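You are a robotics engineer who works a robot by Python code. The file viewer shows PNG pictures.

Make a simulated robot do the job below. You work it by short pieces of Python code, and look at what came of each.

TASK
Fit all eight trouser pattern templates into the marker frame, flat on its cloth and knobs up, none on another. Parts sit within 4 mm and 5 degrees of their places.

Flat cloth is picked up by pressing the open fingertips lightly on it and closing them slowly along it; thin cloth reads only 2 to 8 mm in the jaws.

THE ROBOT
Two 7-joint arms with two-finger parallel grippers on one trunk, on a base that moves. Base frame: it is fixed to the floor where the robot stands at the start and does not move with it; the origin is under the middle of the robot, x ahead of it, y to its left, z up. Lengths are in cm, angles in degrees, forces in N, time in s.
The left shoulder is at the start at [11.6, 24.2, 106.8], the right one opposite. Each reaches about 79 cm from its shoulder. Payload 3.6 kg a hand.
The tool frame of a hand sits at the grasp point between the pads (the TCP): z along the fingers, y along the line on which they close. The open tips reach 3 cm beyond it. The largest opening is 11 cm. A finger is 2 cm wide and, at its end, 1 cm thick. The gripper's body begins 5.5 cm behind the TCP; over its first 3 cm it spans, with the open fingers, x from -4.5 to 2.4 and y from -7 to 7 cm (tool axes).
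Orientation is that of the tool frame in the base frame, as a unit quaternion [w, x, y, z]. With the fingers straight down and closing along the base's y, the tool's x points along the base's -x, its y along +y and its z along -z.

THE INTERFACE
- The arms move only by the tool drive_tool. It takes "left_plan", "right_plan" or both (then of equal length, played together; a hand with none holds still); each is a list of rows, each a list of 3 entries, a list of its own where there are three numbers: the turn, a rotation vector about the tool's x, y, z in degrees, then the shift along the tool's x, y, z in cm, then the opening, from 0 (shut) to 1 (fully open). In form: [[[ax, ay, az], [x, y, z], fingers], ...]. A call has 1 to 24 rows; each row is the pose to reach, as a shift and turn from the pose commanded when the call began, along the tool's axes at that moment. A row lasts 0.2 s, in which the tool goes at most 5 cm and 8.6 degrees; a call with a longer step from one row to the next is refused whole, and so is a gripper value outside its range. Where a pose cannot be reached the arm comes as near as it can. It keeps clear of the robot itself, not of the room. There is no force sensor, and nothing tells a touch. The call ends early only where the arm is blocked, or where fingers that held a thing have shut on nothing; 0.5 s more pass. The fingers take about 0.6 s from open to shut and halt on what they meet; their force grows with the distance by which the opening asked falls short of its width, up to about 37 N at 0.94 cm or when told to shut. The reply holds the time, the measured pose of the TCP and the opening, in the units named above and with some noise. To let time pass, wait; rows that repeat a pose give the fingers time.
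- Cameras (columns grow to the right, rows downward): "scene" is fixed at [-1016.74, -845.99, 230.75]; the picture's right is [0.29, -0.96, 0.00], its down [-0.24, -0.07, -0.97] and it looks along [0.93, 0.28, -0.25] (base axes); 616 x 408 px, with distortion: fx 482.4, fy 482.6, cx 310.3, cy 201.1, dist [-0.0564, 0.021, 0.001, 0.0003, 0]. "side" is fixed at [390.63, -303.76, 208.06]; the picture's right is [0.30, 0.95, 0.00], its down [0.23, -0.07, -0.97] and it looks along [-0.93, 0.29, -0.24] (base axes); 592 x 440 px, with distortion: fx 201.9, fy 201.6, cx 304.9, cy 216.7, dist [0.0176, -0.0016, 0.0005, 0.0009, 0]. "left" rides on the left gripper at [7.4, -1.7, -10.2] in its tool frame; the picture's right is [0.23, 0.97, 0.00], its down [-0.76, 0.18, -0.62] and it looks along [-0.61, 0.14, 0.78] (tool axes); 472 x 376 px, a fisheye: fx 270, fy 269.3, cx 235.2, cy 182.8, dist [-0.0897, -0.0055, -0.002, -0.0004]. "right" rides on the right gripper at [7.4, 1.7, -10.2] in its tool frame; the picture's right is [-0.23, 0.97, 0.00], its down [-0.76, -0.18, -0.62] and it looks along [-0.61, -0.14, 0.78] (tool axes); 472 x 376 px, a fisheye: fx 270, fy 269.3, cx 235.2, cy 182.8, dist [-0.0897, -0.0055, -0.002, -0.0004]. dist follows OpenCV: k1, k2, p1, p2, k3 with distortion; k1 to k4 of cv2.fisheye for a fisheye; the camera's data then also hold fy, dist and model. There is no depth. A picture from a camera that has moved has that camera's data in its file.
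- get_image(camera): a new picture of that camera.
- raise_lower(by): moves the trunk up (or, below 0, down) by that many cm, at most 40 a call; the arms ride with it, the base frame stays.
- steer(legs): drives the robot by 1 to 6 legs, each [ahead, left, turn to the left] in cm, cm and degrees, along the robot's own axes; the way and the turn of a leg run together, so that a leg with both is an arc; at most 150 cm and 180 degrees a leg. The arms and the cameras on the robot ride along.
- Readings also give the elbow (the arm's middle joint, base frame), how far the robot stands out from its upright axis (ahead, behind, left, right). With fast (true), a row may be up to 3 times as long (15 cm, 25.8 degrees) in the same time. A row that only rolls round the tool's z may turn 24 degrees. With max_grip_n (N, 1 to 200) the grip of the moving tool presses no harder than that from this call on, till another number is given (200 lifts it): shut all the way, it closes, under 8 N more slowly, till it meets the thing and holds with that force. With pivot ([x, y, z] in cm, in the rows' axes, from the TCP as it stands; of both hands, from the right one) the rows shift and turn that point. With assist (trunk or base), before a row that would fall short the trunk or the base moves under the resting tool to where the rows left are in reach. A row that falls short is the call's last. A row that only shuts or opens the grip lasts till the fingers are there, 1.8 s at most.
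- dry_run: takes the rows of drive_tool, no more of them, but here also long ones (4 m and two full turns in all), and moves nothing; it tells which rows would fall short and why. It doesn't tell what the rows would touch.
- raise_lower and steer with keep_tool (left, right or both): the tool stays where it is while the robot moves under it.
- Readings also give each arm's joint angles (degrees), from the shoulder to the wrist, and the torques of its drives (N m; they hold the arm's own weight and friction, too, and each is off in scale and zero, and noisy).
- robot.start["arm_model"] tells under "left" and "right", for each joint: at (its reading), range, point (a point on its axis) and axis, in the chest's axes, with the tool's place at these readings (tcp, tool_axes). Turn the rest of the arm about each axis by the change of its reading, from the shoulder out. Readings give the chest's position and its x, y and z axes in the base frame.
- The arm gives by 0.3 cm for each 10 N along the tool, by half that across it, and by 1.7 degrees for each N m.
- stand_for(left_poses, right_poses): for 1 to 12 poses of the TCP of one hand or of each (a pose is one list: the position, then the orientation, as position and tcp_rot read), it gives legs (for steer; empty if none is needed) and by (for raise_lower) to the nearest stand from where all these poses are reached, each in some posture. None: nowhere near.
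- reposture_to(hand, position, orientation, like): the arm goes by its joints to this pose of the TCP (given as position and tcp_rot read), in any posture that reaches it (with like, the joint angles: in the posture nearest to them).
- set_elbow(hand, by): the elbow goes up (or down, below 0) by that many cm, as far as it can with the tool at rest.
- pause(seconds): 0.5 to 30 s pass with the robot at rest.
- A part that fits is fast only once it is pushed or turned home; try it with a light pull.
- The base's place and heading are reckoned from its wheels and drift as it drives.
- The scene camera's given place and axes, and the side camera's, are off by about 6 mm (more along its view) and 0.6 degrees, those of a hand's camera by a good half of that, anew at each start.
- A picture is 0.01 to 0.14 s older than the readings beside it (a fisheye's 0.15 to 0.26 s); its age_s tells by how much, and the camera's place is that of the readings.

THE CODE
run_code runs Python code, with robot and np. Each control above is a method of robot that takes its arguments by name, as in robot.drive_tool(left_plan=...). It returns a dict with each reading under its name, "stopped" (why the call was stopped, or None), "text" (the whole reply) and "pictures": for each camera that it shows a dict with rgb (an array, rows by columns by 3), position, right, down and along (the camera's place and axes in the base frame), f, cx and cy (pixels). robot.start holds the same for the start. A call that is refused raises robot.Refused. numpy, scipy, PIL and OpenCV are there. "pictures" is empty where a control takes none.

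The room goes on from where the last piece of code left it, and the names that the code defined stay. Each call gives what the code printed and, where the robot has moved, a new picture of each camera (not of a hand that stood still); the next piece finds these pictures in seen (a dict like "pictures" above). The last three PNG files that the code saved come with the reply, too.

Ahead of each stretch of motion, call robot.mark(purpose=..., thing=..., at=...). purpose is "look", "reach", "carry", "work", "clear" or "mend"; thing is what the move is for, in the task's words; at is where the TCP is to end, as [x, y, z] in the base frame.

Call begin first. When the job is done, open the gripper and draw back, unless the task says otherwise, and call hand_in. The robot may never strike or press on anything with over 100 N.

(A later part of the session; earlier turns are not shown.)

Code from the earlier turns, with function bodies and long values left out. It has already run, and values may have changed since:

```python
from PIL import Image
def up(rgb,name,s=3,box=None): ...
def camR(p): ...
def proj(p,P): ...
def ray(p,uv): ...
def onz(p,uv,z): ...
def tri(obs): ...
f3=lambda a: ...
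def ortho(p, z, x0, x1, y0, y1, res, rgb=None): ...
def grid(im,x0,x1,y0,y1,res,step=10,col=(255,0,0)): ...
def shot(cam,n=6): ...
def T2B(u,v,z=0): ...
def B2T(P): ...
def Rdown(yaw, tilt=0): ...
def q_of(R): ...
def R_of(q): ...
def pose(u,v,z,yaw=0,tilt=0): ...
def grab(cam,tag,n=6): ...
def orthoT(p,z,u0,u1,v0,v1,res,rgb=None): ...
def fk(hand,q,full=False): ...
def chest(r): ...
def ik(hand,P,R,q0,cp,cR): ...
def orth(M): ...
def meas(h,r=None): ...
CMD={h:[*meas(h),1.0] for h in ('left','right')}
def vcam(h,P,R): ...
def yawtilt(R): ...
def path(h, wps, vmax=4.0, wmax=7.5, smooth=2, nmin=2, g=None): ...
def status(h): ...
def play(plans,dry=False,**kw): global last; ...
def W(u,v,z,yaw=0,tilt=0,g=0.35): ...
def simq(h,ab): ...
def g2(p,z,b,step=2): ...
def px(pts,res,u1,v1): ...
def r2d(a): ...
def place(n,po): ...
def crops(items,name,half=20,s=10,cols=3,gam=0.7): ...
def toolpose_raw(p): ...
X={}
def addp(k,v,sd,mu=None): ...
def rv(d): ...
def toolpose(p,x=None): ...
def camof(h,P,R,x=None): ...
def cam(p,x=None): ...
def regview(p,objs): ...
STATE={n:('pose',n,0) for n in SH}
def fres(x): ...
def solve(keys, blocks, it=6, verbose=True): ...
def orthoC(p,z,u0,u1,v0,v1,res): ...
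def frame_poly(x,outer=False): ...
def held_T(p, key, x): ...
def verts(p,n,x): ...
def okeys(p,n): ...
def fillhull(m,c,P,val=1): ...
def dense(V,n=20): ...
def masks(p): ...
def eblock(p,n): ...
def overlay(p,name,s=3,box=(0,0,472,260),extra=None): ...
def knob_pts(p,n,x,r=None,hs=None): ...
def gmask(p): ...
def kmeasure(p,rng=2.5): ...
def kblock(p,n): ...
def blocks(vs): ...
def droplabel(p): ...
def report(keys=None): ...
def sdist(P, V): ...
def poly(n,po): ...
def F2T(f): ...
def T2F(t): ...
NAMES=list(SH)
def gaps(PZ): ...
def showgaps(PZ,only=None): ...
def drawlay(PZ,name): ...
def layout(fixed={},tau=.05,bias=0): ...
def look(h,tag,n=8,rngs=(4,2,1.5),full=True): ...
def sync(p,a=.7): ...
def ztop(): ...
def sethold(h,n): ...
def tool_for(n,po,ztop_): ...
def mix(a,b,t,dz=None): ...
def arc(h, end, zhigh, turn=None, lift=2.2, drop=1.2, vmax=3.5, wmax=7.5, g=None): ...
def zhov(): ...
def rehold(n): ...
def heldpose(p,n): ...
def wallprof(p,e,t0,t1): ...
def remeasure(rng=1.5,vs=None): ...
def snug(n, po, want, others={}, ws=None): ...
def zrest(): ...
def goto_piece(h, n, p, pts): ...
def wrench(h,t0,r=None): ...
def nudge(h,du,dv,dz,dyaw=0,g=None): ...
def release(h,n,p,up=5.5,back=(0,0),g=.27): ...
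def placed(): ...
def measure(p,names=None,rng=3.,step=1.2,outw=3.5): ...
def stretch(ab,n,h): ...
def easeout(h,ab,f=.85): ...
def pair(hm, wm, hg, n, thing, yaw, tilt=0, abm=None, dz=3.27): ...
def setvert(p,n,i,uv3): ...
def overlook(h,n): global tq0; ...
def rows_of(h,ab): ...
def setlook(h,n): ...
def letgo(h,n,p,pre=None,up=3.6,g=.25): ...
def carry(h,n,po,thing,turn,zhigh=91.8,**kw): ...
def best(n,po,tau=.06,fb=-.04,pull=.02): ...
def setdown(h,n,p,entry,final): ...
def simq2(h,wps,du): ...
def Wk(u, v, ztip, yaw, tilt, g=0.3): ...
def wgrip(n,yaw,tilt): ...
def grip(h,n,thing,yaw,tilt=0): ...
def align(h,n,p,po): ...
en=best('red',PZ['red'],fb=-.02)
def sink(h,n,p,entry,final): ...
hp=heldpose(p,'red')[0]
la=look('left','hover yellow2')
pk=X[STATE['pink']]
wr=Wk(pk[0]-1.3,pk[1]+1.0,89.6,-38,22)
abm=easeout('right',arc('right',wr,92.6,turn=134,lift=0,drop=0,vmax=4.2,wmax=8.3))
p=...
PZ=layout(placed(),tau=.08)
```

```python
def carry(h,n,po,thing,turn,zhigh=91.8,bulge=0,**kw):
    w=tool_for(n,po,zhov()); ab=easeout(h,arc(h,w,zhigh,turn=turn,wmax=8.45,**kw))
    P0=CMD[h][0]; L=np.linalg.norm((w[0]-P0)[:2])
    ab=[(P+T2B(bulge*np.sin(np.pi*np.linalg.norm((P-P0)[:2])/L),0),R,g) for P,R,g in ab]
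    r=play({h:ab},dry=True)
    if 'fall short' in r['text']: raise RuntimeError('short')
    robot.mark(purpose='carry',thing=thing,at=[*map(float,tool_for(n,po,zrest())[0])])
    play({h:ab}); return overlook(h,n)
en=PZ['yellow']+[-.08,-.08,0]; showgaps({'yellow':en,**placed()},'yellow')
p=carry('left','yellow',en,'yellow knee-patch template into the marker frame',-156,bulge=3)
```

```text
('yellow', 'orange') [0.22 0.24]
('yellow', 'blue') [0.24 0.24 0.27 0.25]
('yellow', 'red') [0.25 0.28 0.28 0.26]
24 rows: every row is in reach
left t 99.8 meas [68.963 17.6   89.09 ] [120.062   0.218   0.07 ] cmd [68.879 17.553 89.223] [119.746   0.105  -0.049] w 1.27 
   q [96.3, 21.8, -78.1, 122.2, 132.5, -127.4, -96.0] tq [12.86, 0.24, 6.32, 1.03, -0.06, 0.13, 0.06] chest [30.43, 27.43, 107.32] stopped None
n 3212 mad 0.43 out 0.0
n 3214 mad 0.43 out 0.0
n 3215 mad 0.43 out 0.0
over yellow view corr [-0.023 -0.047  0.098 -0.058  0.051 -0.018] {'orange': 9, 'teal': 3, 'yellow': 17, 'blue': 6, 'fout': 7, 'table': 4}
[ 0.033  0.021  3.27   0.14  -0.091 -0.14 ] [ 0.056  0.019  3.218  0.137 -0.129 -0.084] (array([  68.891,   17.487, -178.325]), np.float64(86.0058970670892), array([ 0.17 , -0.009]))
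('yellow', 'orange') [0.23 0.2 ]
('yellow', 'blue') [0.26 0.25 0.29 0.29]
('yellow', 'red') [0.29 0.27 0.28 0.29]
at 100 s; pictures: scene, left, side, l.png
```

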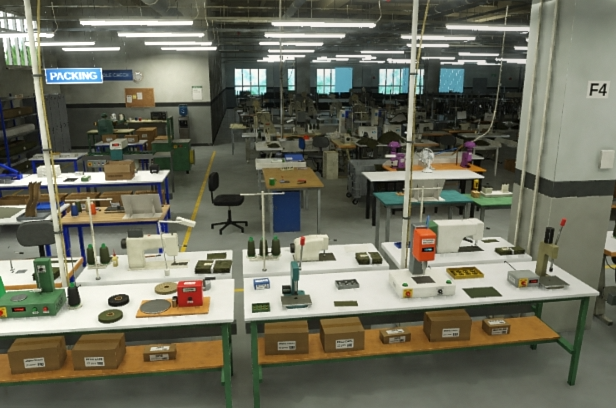

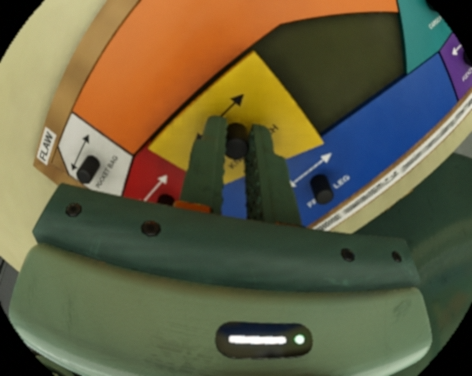

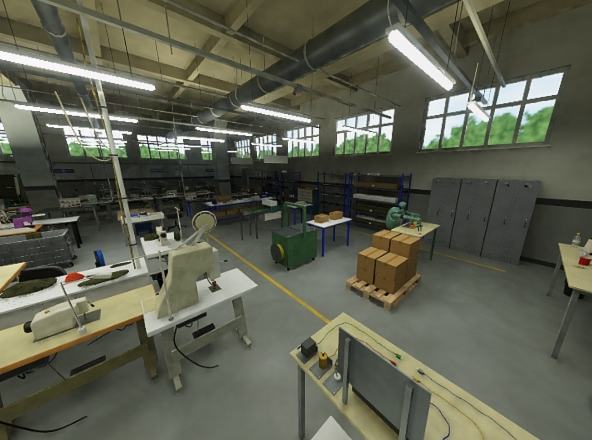

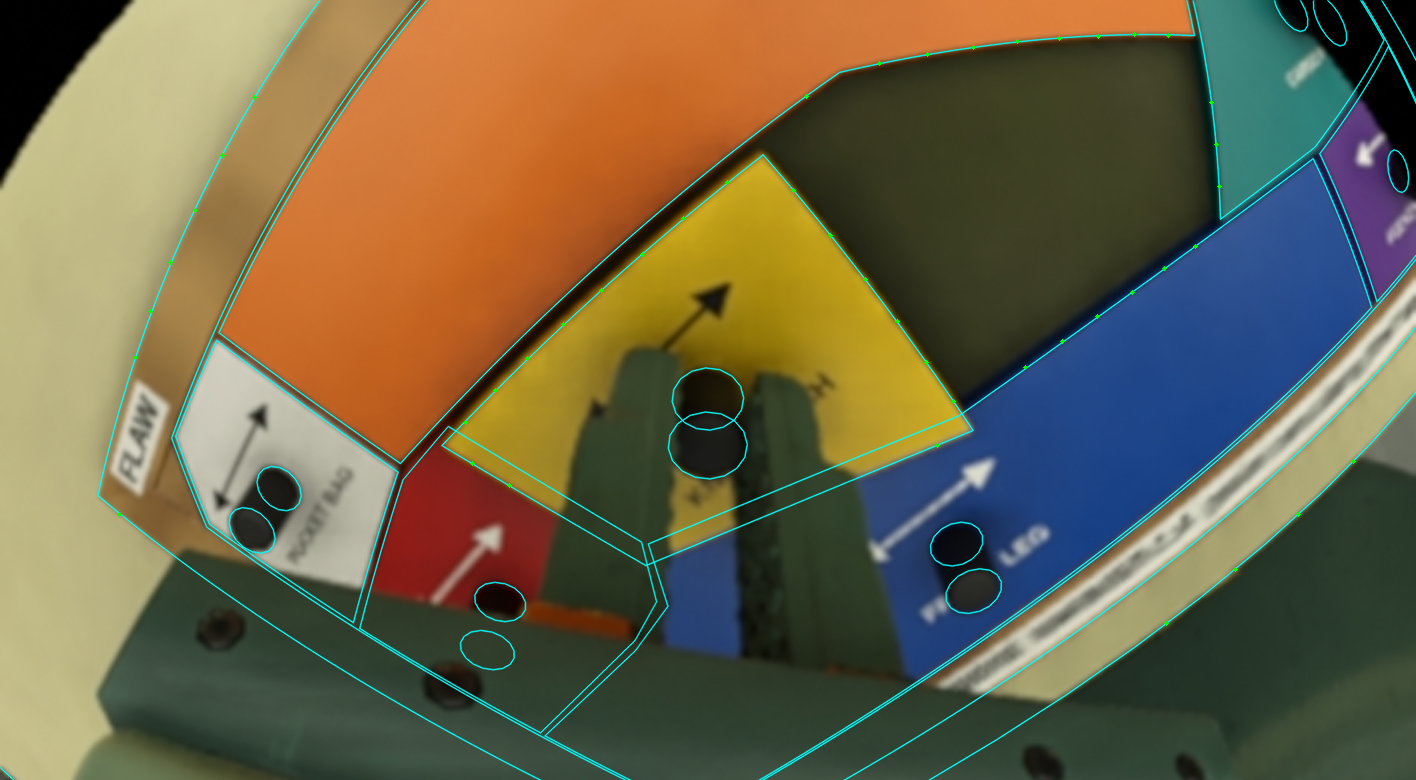

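```python
hp=heldpose(p,'yellow')[0]
p=setdown('left','yellow',p,hp+[-.01,.02,0],hp+[.05,.19,0])
```

```text
bias [-0.007  0.015 -0.001] [ 0.051 -0.101 -0.291]
left t 101.4 meas [69.034 17.612 88.19 ] [120.171  -0.078  -0.507] cmd [68.92  17.743 88.149] [119.747   0.027  -0.201] w 1.27 
   q [94.7, 22.2, -78.4, 122.5, 130.3, -127.3, -96.4] tq [12.59, -0.14, 6.11, 1.09, -0.08, 0.14, 0.05] chest [30.43, 27.43, 107.32] stopped None
force by hand on world (u,v,z) N [-0.2 -0.6 -0.9] moment [ 0.07 -0.06 -0.01] res [ 0.04  0.18 -0.01 -0.02 -0.    0.01 -0.  ]
n 3271 mad 0.43 out 0.0
n 3273 mad 0.42 out 0.0
n 3273 mad 0.42 out 0.0
set yellow view corr [ 0.033  0.043  0.075 -0.064  0.056 -0.065] {'orange': 9, 'teal': 3, 'yellow': 6, 'blue': 7, 'fout': 7, 'table': 4}
[ 0.049  0.02   3.213  0.142 -0.095 -0.07 ] (array([  69.069,   17.635, -178.274]), np.float64(85.04242663208926), array([-0.395, -0.064])) 84.8864907292436
('yellow', 'orange') [0.07 0.04]
('yellow', 'blue') [0.41 0.36 0.36 0.43]
('yellow', 'red') [0.16 0.19 0.14 0.25]
at 101 s; pictures: scene, left, side, l.png, c.png
```

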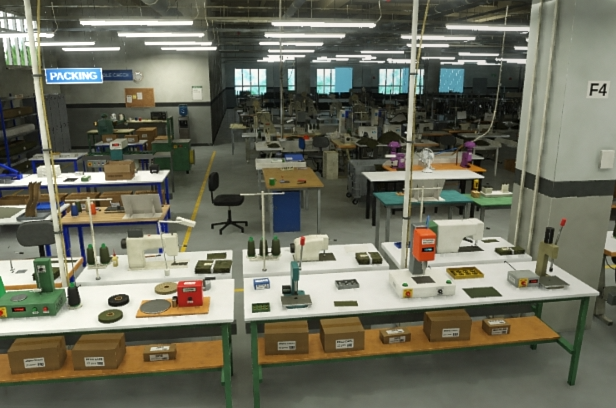

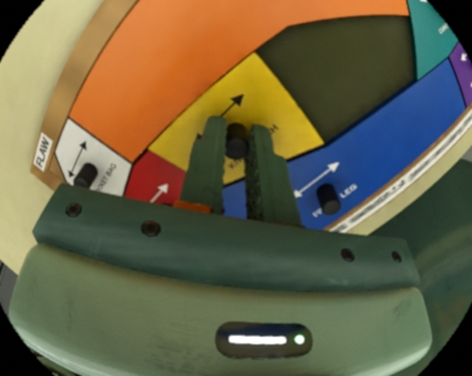

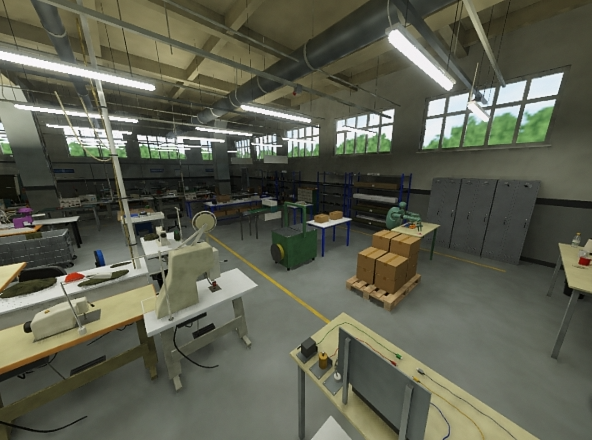

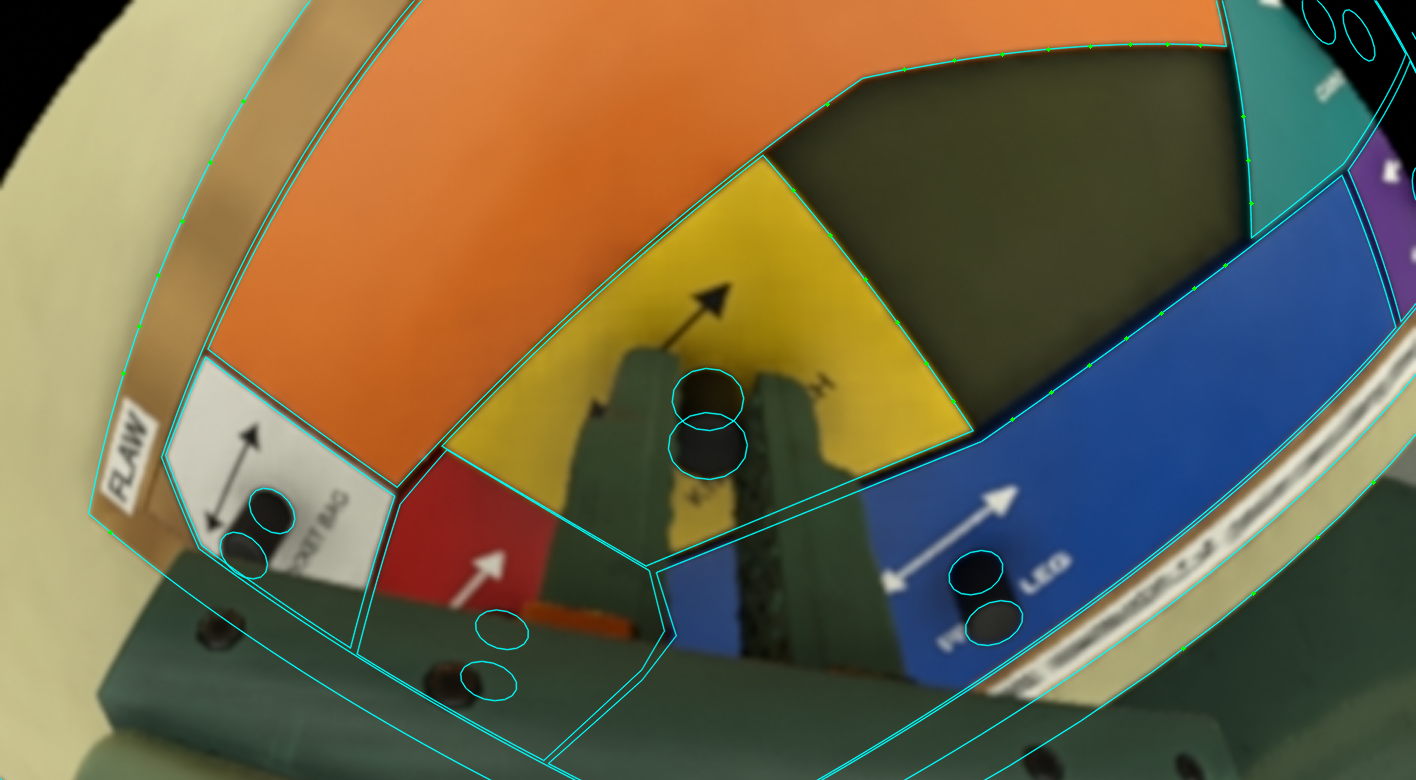

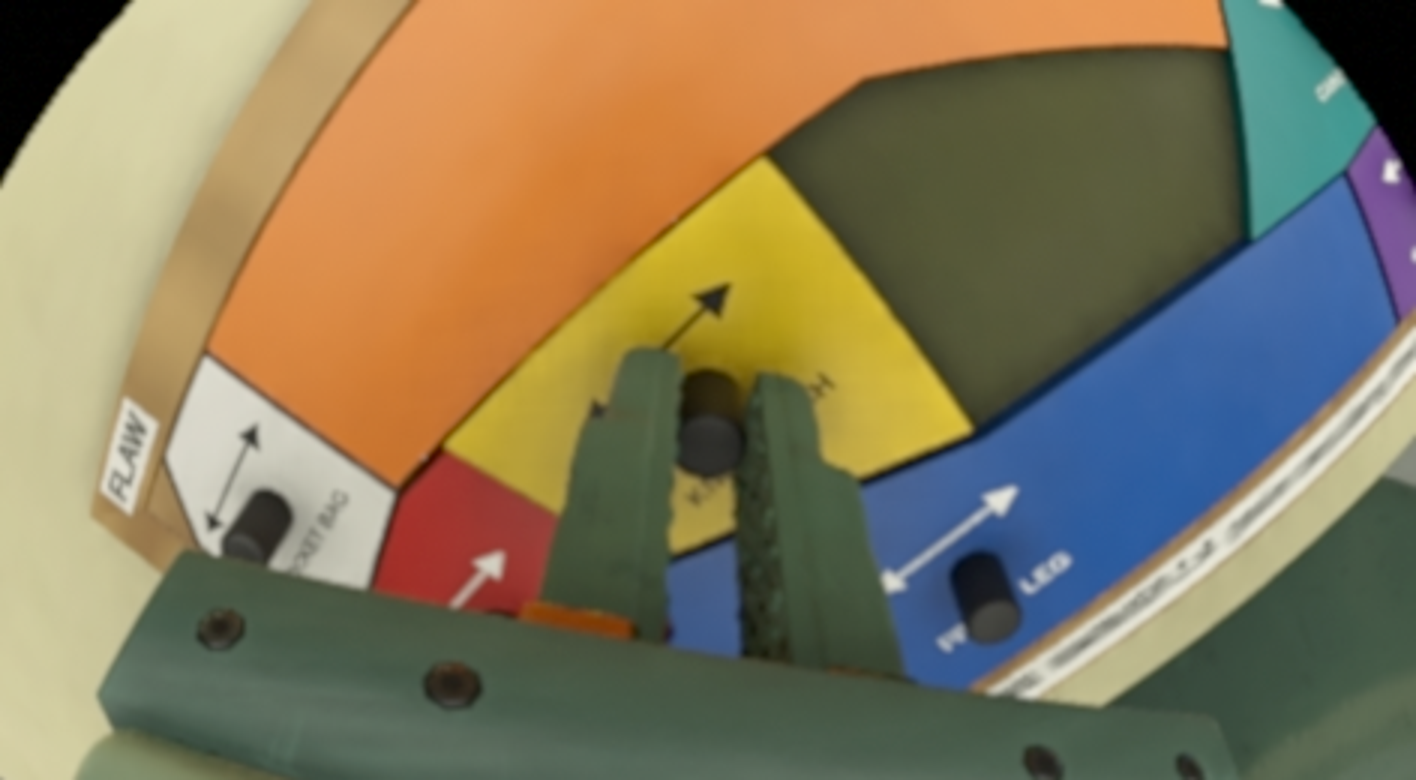

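```python
letgo('left','yellow',p,(-.13,0,-.1))
w=W(77,42,103,-185,0,.4); ab=easeout('left',path('left',[w])); r=play({'left':ab},dry=True); assert 'fall short' not in r['text']
robot.mark(purpose='clear',thing='yellow template and marker frame',at=[*map(float,w[0])]); play({'left':ab})
la=look('left','park'); overlay(la,'l.png')
p=grip('right','pink','knob of the pink gusset template',-38,22)
PZ=layout(placed(),tau=.08); en=best('pink',PZ['pink']); showgaps(placed(),'yellow')
```

```text
left t 102.9 meas [69.014 17.763 91.82 ] [120.171  -0.078  -0.507] cmd [68.79  17.743 91.749] [119.747   0.027  -0.201] w 2.77 
   q [101.1, 22.1, -77.5, 122.2, 136.9, -126.9, -95.7] tq [12.35, -0.6, 5.9, -0.16, 0.02, 0.04, 0.02] chest [30.43, 27.43, 107.32] stopped None
10 rows: every row is in reach
left t 105.3 meas [ 76.988  42.131 102.94 ] [-184.961   -0.       0.   ] cmd [ 77.  42. 103.] [-185.   -0.    0.] w 4.26 
   q [122.8, 58.6, -83.2, 108.6, 157.8, -136.9, -80.7] tq [11.89, -2.52, 5.68, -1.5, 0.06, 0.05, 0.05] chest [30.41, 27.43, 107.35] stopped None
n 3390 mad 0.43 out 0.0
n 3396 mad 0.43 out 0.0
n 3394 mad 0.43 out 0.0
park view corr [-0.002 -0.051  0.017  0.039 -0.036 -0.015] {'orange': 9, 'teal': 3, 'yellow': 3, 'blue': 7, 'fout': 28, 'table': 18}
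right t 107.8 meas [102.243 -30.244  87.76 ] [-37.716  22.075  -0.192] cmd [102.107 -30.319  87.928] [-38.  22.   0.] w 1.25 
   q [112.3, 36.6, -110.8, 47.8, -114.8, 79.5, -150.3] tq [22.64, -0.9, 4.1, -2.03, -0.09, 0.13, -0.08] chest [30.39, 27.44, 107.35] stopped None
in hand [ 0.429 -0.068  3.432]
n 3423 mad 0.43 out 0.0
n 3423 mad 0.43 out 0.0
n 3423 mad 0.43 out 0.0
grip pink view corr [-0.011  0.008 -0.032  0.     0.003  0.006] {'pink': 17, 'table': 9}
[ 0.371 -0.     3.378  0.048  0.102  0.217] (array([102.909, -30.932, -63.119]), np.float64(84.49258929365875), array([0.037, 0.071]))
sync right [ 0.079 -0.04  -0.165] [-0.135  0.059  0.115]
('pink', 'orange') [0.33 0.14 0.24 0.24 0.27]
('pink', 'teal') [0.22 0.23 0.21]
('pink', 'yellow') [0.26 0.21 0.2  0.29]
('pink', 'blue') [0.15 0.18 0.26]
('orange', 'yellow') [0.15 0.12]
('yellow', 'blue') [0.33 0.28 0.28 0.34]
('yellow', 'red') [0.16 0.15 0.14 0.2 ]
at 108 s; pictures: scene, right, left, side, l.png, c.png
```

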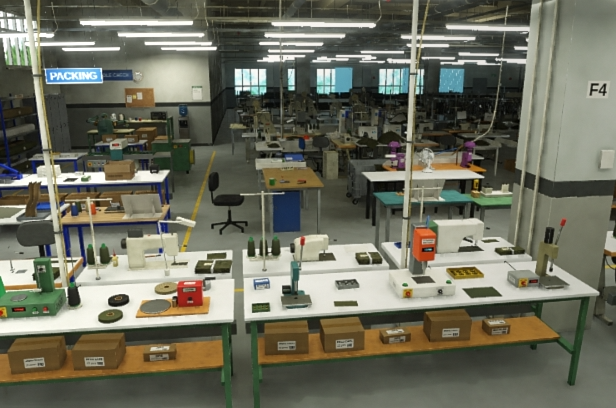

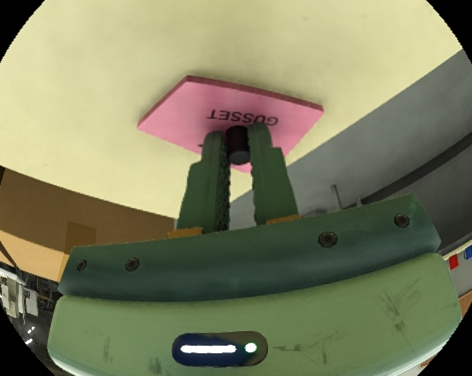

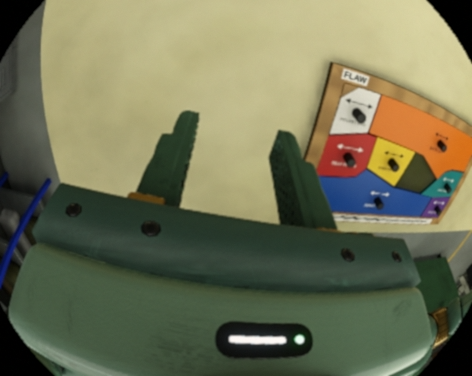

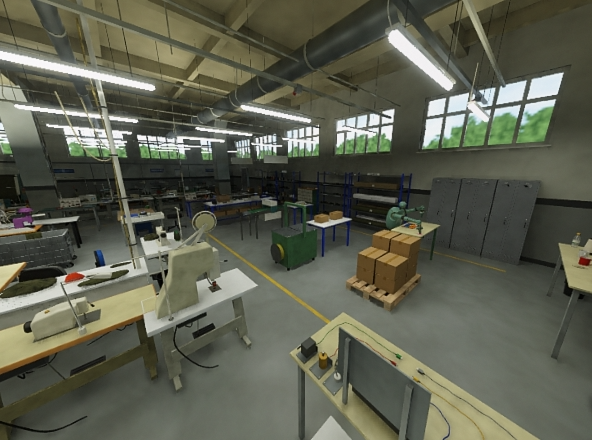

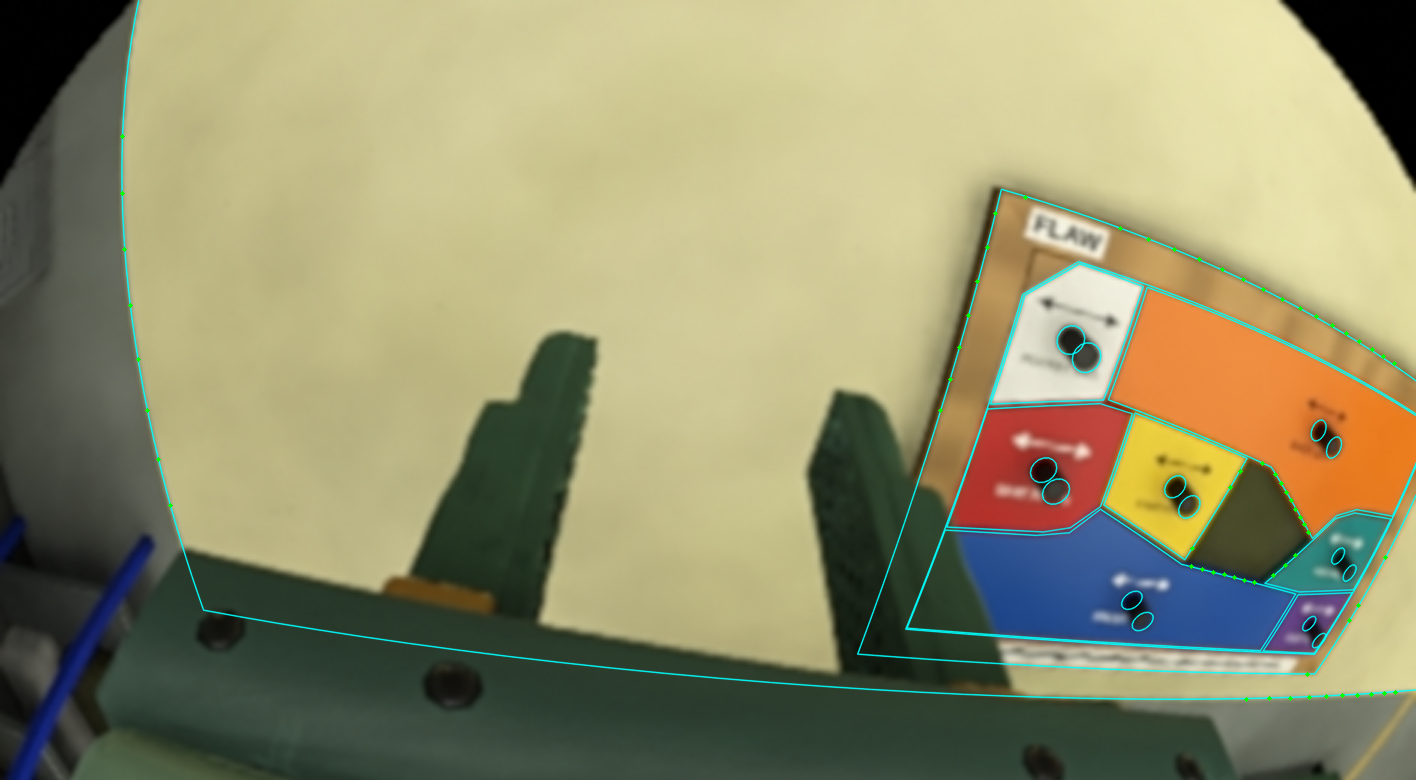

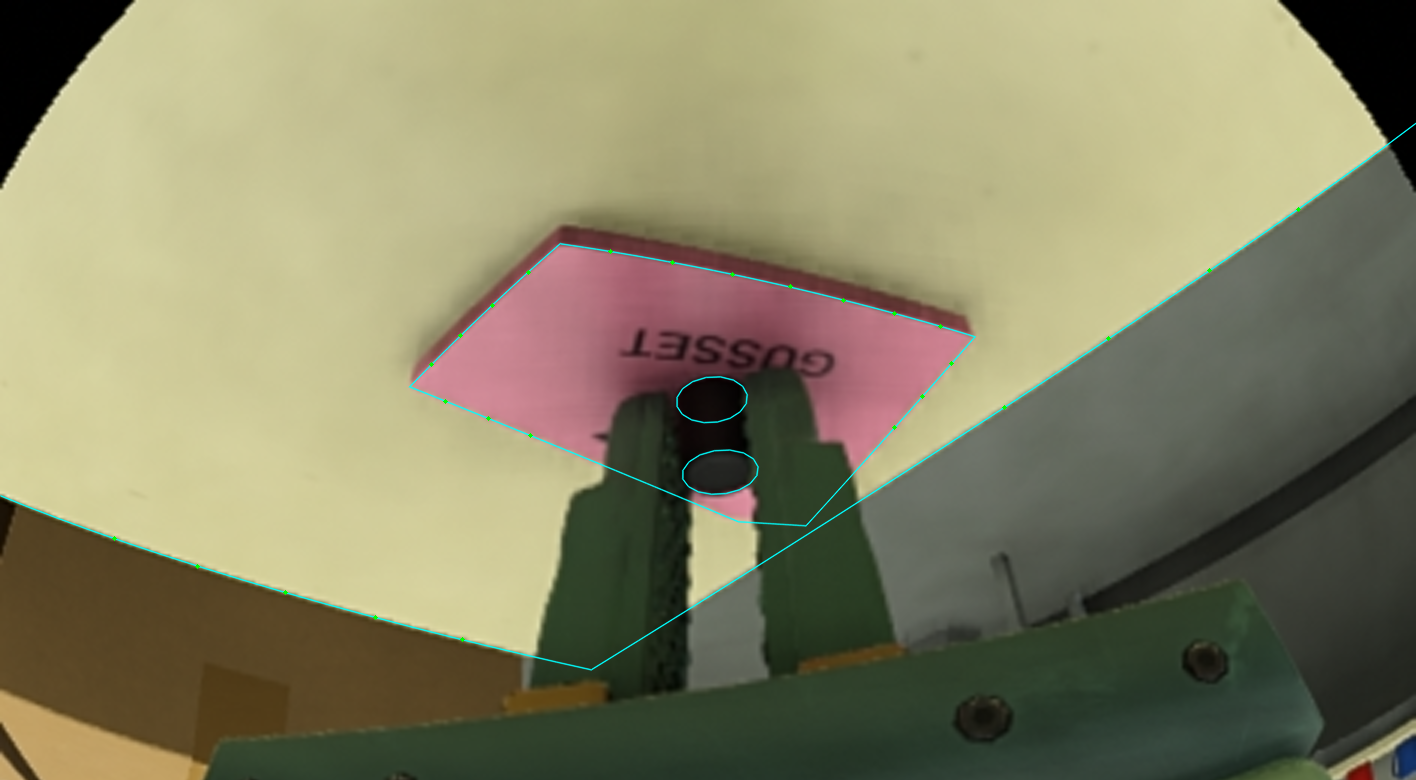

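```python
p=carry('right','pink',en,'pink gusset template into the marker frame',65,zhigh=92,vmax=4)
```

```text
19 rows: every row is in reach
right t 111.9 meas [66.548  9.628 89.25 ] [27.145 22.177  0.069] cmd [66.511  9.484 89.231] [27.192 22.109 -0.19 ] w 1.25 
   q [121.6, 20.6, -102.7, 139.9, -135.0, 90.0, -110.0] tq [15.57, 0.39, 5.04, -0.5, -0.34, 0.06, 0.03] chest [30.42, 27.45, 107.28] stopped None
n 3529 mad 0.43 out 0.0
n 3534 mad 0.43 out 0.0
n 3536 mad 0.43 out 0.0
over pink view corr [-0.013 -0.062  0.034 -0.085  0.015  0.056] {'teal': 3, 'blue': 7, 'pink': 17, 'fout': 22, 'table': 9}
[ 0.375 -0.     3.376  0.046  0.094  0.145] [ 0.378 -0.004  3.369  0.063  0.08   0.234] (array([67.355,  9.92 ,  1.988]), np.float64(86.04417357293877), array([0.019, 0.225]))
('pink', 'orange') [0.32 0.14 0.22 0.24 0.27]
('pink', 'teal') [0.28 0.26 0.25]
('pink', 'yellow') [0.26 0.19 0.2  0.26]
('pink', 'blue') [0.16 0.21 0.24]
at 112 s; pictures: scene, right, side, r.png
```

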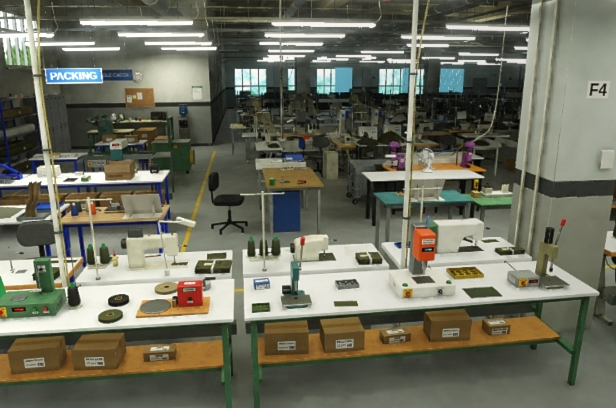

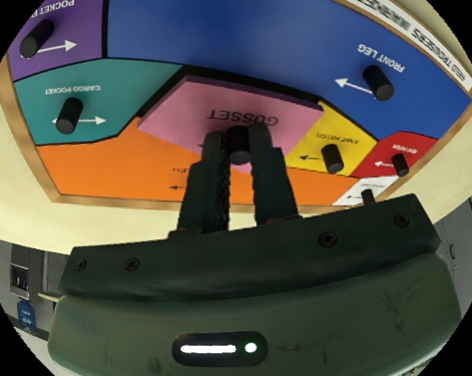

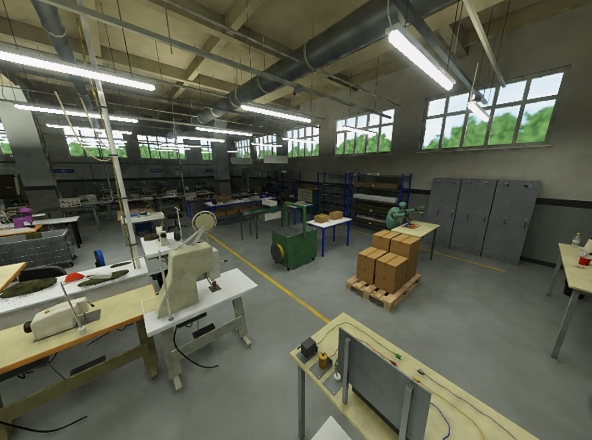

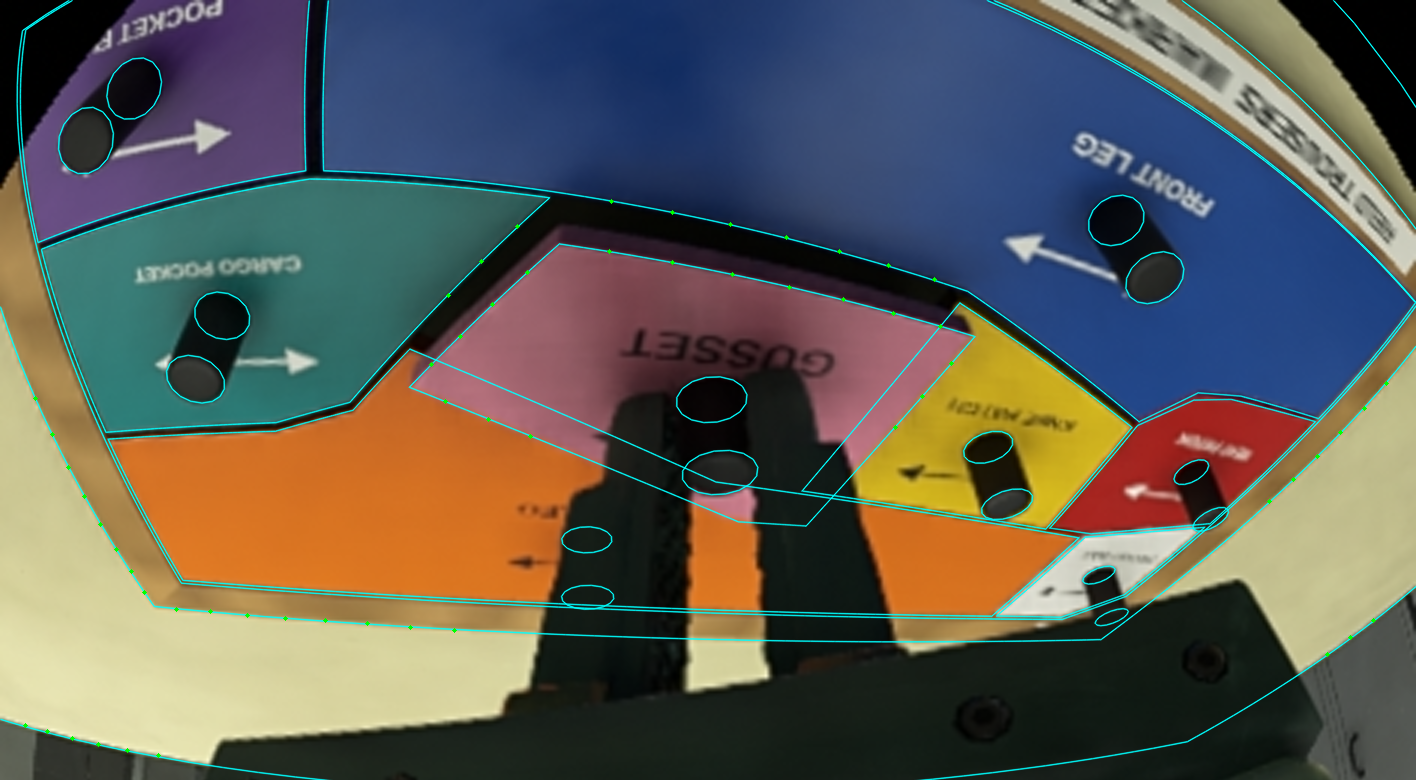

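```python
hp=heldpose(p,'pink')[0]; e=hp+[0,-.02,0]; z=zrest()+.03
play({'right':goto_piece('right','pink',p,[(e,z+.85),(e,z+.62),(e,z+.42),(e,z+.22)])}); p=setlook('right','pink')
```

```text
bias [-0.023 -0.017 -0.076] [-0.174 -0.123 -0.086]
right t 113.0 meas [66.566  9.4   88.34 ] [27.329 21.87  -0.336] cmd [66.51   9.477 88.319] [27.276 22.022 -0.415] w 1.25 
   q [120.8, 20.1, -104.2, 139.8, -136.6, 89.8, -109.4] tq [15.69, 0.11, 4.99, -0.28, -0.3, 0.0, 0.02] chest [30.43, 27.46, 107.28] stopped None
force by hand on world (u,v,z) N [-0.6  0.2 -0.1] moment [-0.   -0.04  0.  ] res [-0.22  0.11  0.09 -0.03  0.    0.   -0.  ]
n 3613 mad 0.43 out 0.0
n 3615 mad 0.43 out 0.0
n 3615 mad 0.43 out 0.0
set pink view corr [ 0.018 -0.009  0.047 -0.04  -0.067 -0.008] {'fout': 21, 'table': 9}
[ 0.383 -0.009  3.364  0.065  0.081  0.239] (array([67.359,  9.781,  1.927]), np.float64(85.11776781965686), array([ 0.086, -0.242])) 84.8766935726704
('pink', 'orange') [0.3  0.12 0.16 0.16 0.21]
('pink', 'teal') [0.17 0.14 0.14]
('pink', 'yellow') [0.36 0.33 0.33 0.36]
('pink', 'blue') [0.18 0.22 0.35]
at 113 s; pictures: scene, right, side, r.png, c.png
```

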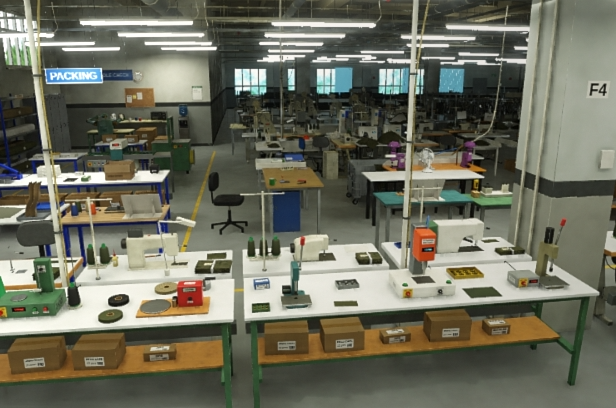

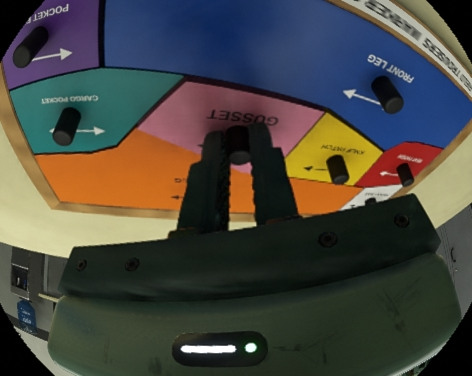

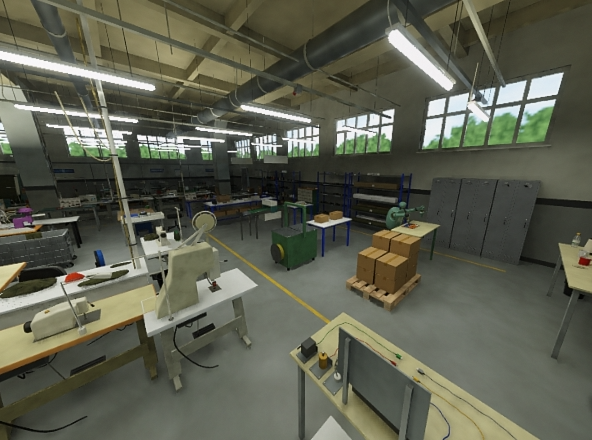

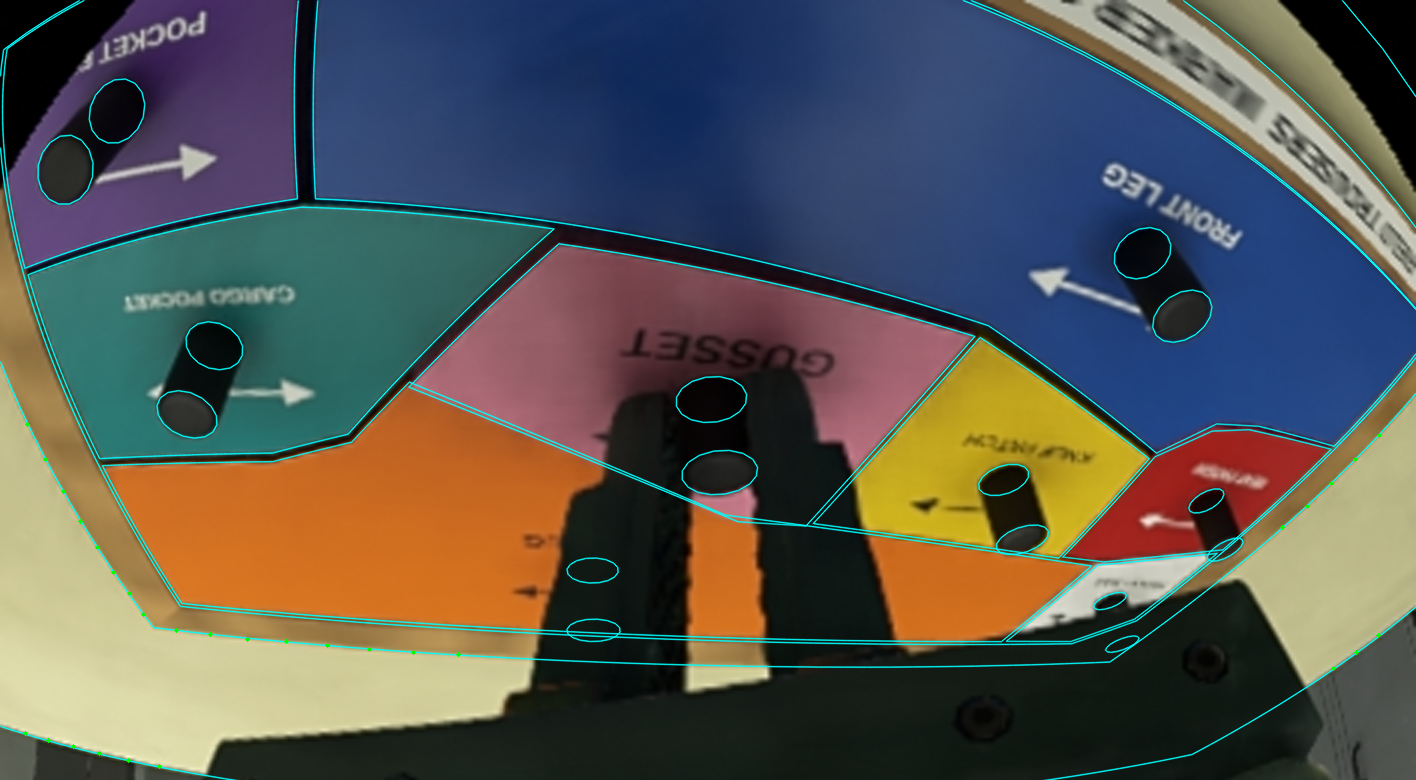

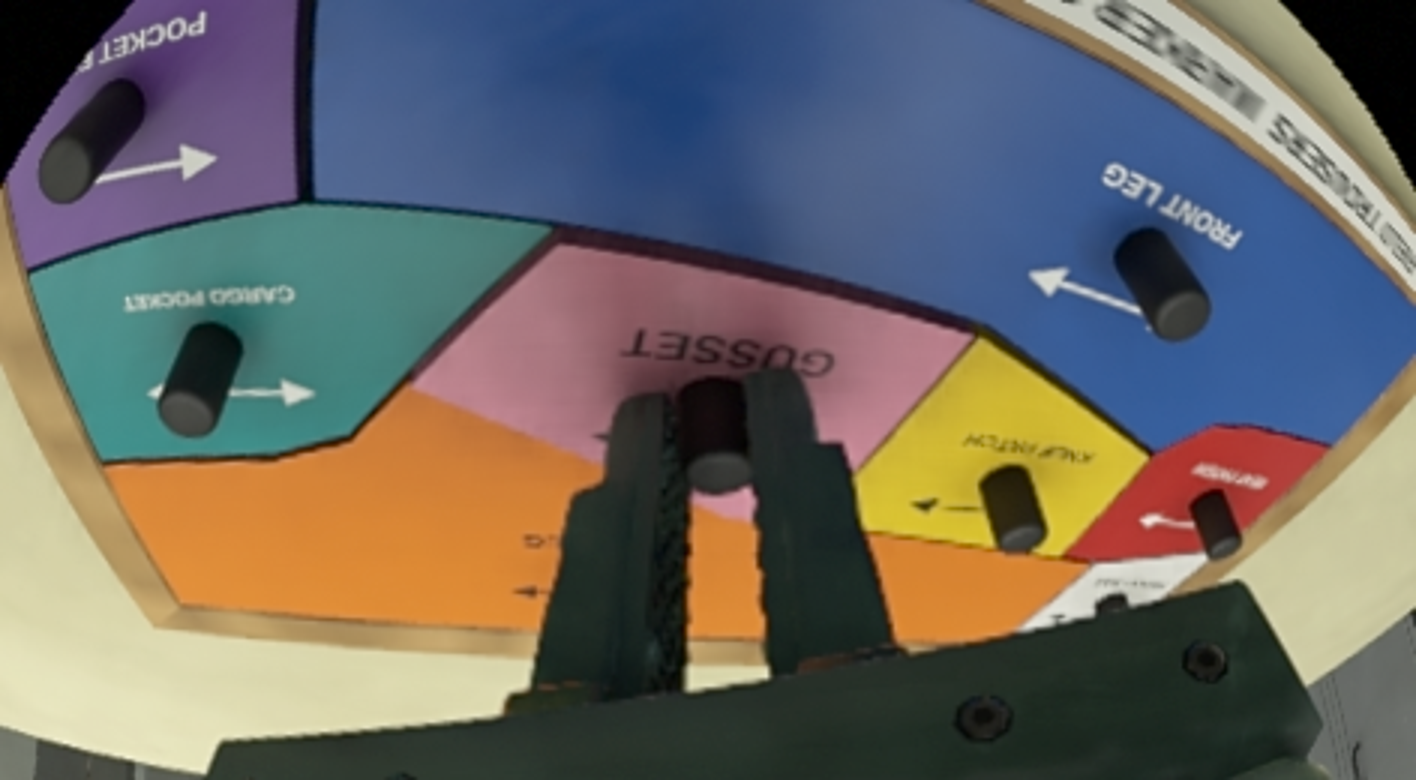

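```python
letgo('right','pink',p,(0,.05,-.2))
w=W(65,-7,103,0,0,1.0); ab=easeout('right',path('right',[w])); r=play({'right':ab},dry=True); assert 'fall short' not in r['text']
robot.mark(purpose='clear',thing='pink template and marker frame',at=[*map(float,w[0])]); play({'right':ab})
ra=look('right','final'); la=look('left','final')
overlay(ra,'r.png')
Bf=(54,83,-9,34,.04)
Image.fromarray(np.vstack([orthoC(ra,zrest(),*Bf),orthoC(la,zrest(),*Bf)])).save('c.png')
NOM=layout({},tau=.08,bias=.08)
for n in NAMES:
    d=placed()[n]-NOM[n]; d[2]=(d[2]+180)%360-180; print(n,'off mm',np.round(d[:2]*10,1),'deg',round(d[2],1))
print('min gap',min(g.min() for g in gaps(placed()).values()))
```

```text
right t 114.6 meas [66.586  9.566 91.9  ] [27.199 21.929 -0.206] cmd [66.51   9.527 91.919] [27.276 22.022 -0.415] w 2.78 
   q [125.0, 21.5, -98.9, 139.4, -128.8, 91.0, -112.9] tq [14.43, 0.17, 4.91, -1.7, -0.33, -0.05, -0.02] chest [30.44, 27.46, 107.27] stopped None
7 rows: every row is in reach
right t 116.3 meas [ 65.182  -6.982 102.81 ] [-0.062 -0.176  0.272] cmd [ 65.  -7. 103.] [ 0. -0.  0.] w 10.87 
   q [139.7, 54.0, -92.3, 134.4, -95.9, 115.0, -136.4] tq [11.86, -2.25, 4.4, -3.81, -0.09, 0.23, 0.02] chest [30.42, 27.45, 107.28] stopped None
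n 3721 mad 0.43 out 0.0
n 3721 mad 0.43 out 0.0
n 3725 mad 0.43 out 0.0
final view corr [-0.017  0.014 -0.112  0.053 -0.174  0.309] {'fout': 29, 'table': 19}
n 3832 mad 0.44 out 0.0
n 3839 mad 0.44 out 0.0
n 3838 mad 0.44 out 0.0
final view corr [ 0.01  -0.061  0.069 -0.035  0.    -0.007] {'fout': 29, 'table': 18}
orange off mm [-0.9 -0.2] deg 0.1
purple off mm [-0.1 -0.4] deg -0.3
teal off mm [-0.6  0.1] deg -0.5
yellow off mm [-0.1  1. ] deg 0.5
blue off mm [0.5 0.5] deg 0.1
red off mm [-0.1  0.1] deg 0.1
pink off mm [-0.8  2.2] deg 0.2
white off mm [-0.  -0.1] deg -0.5
min gap 0.033012420648272464
at 116 s; pictures: scene, right, side, r.png, c.png
```

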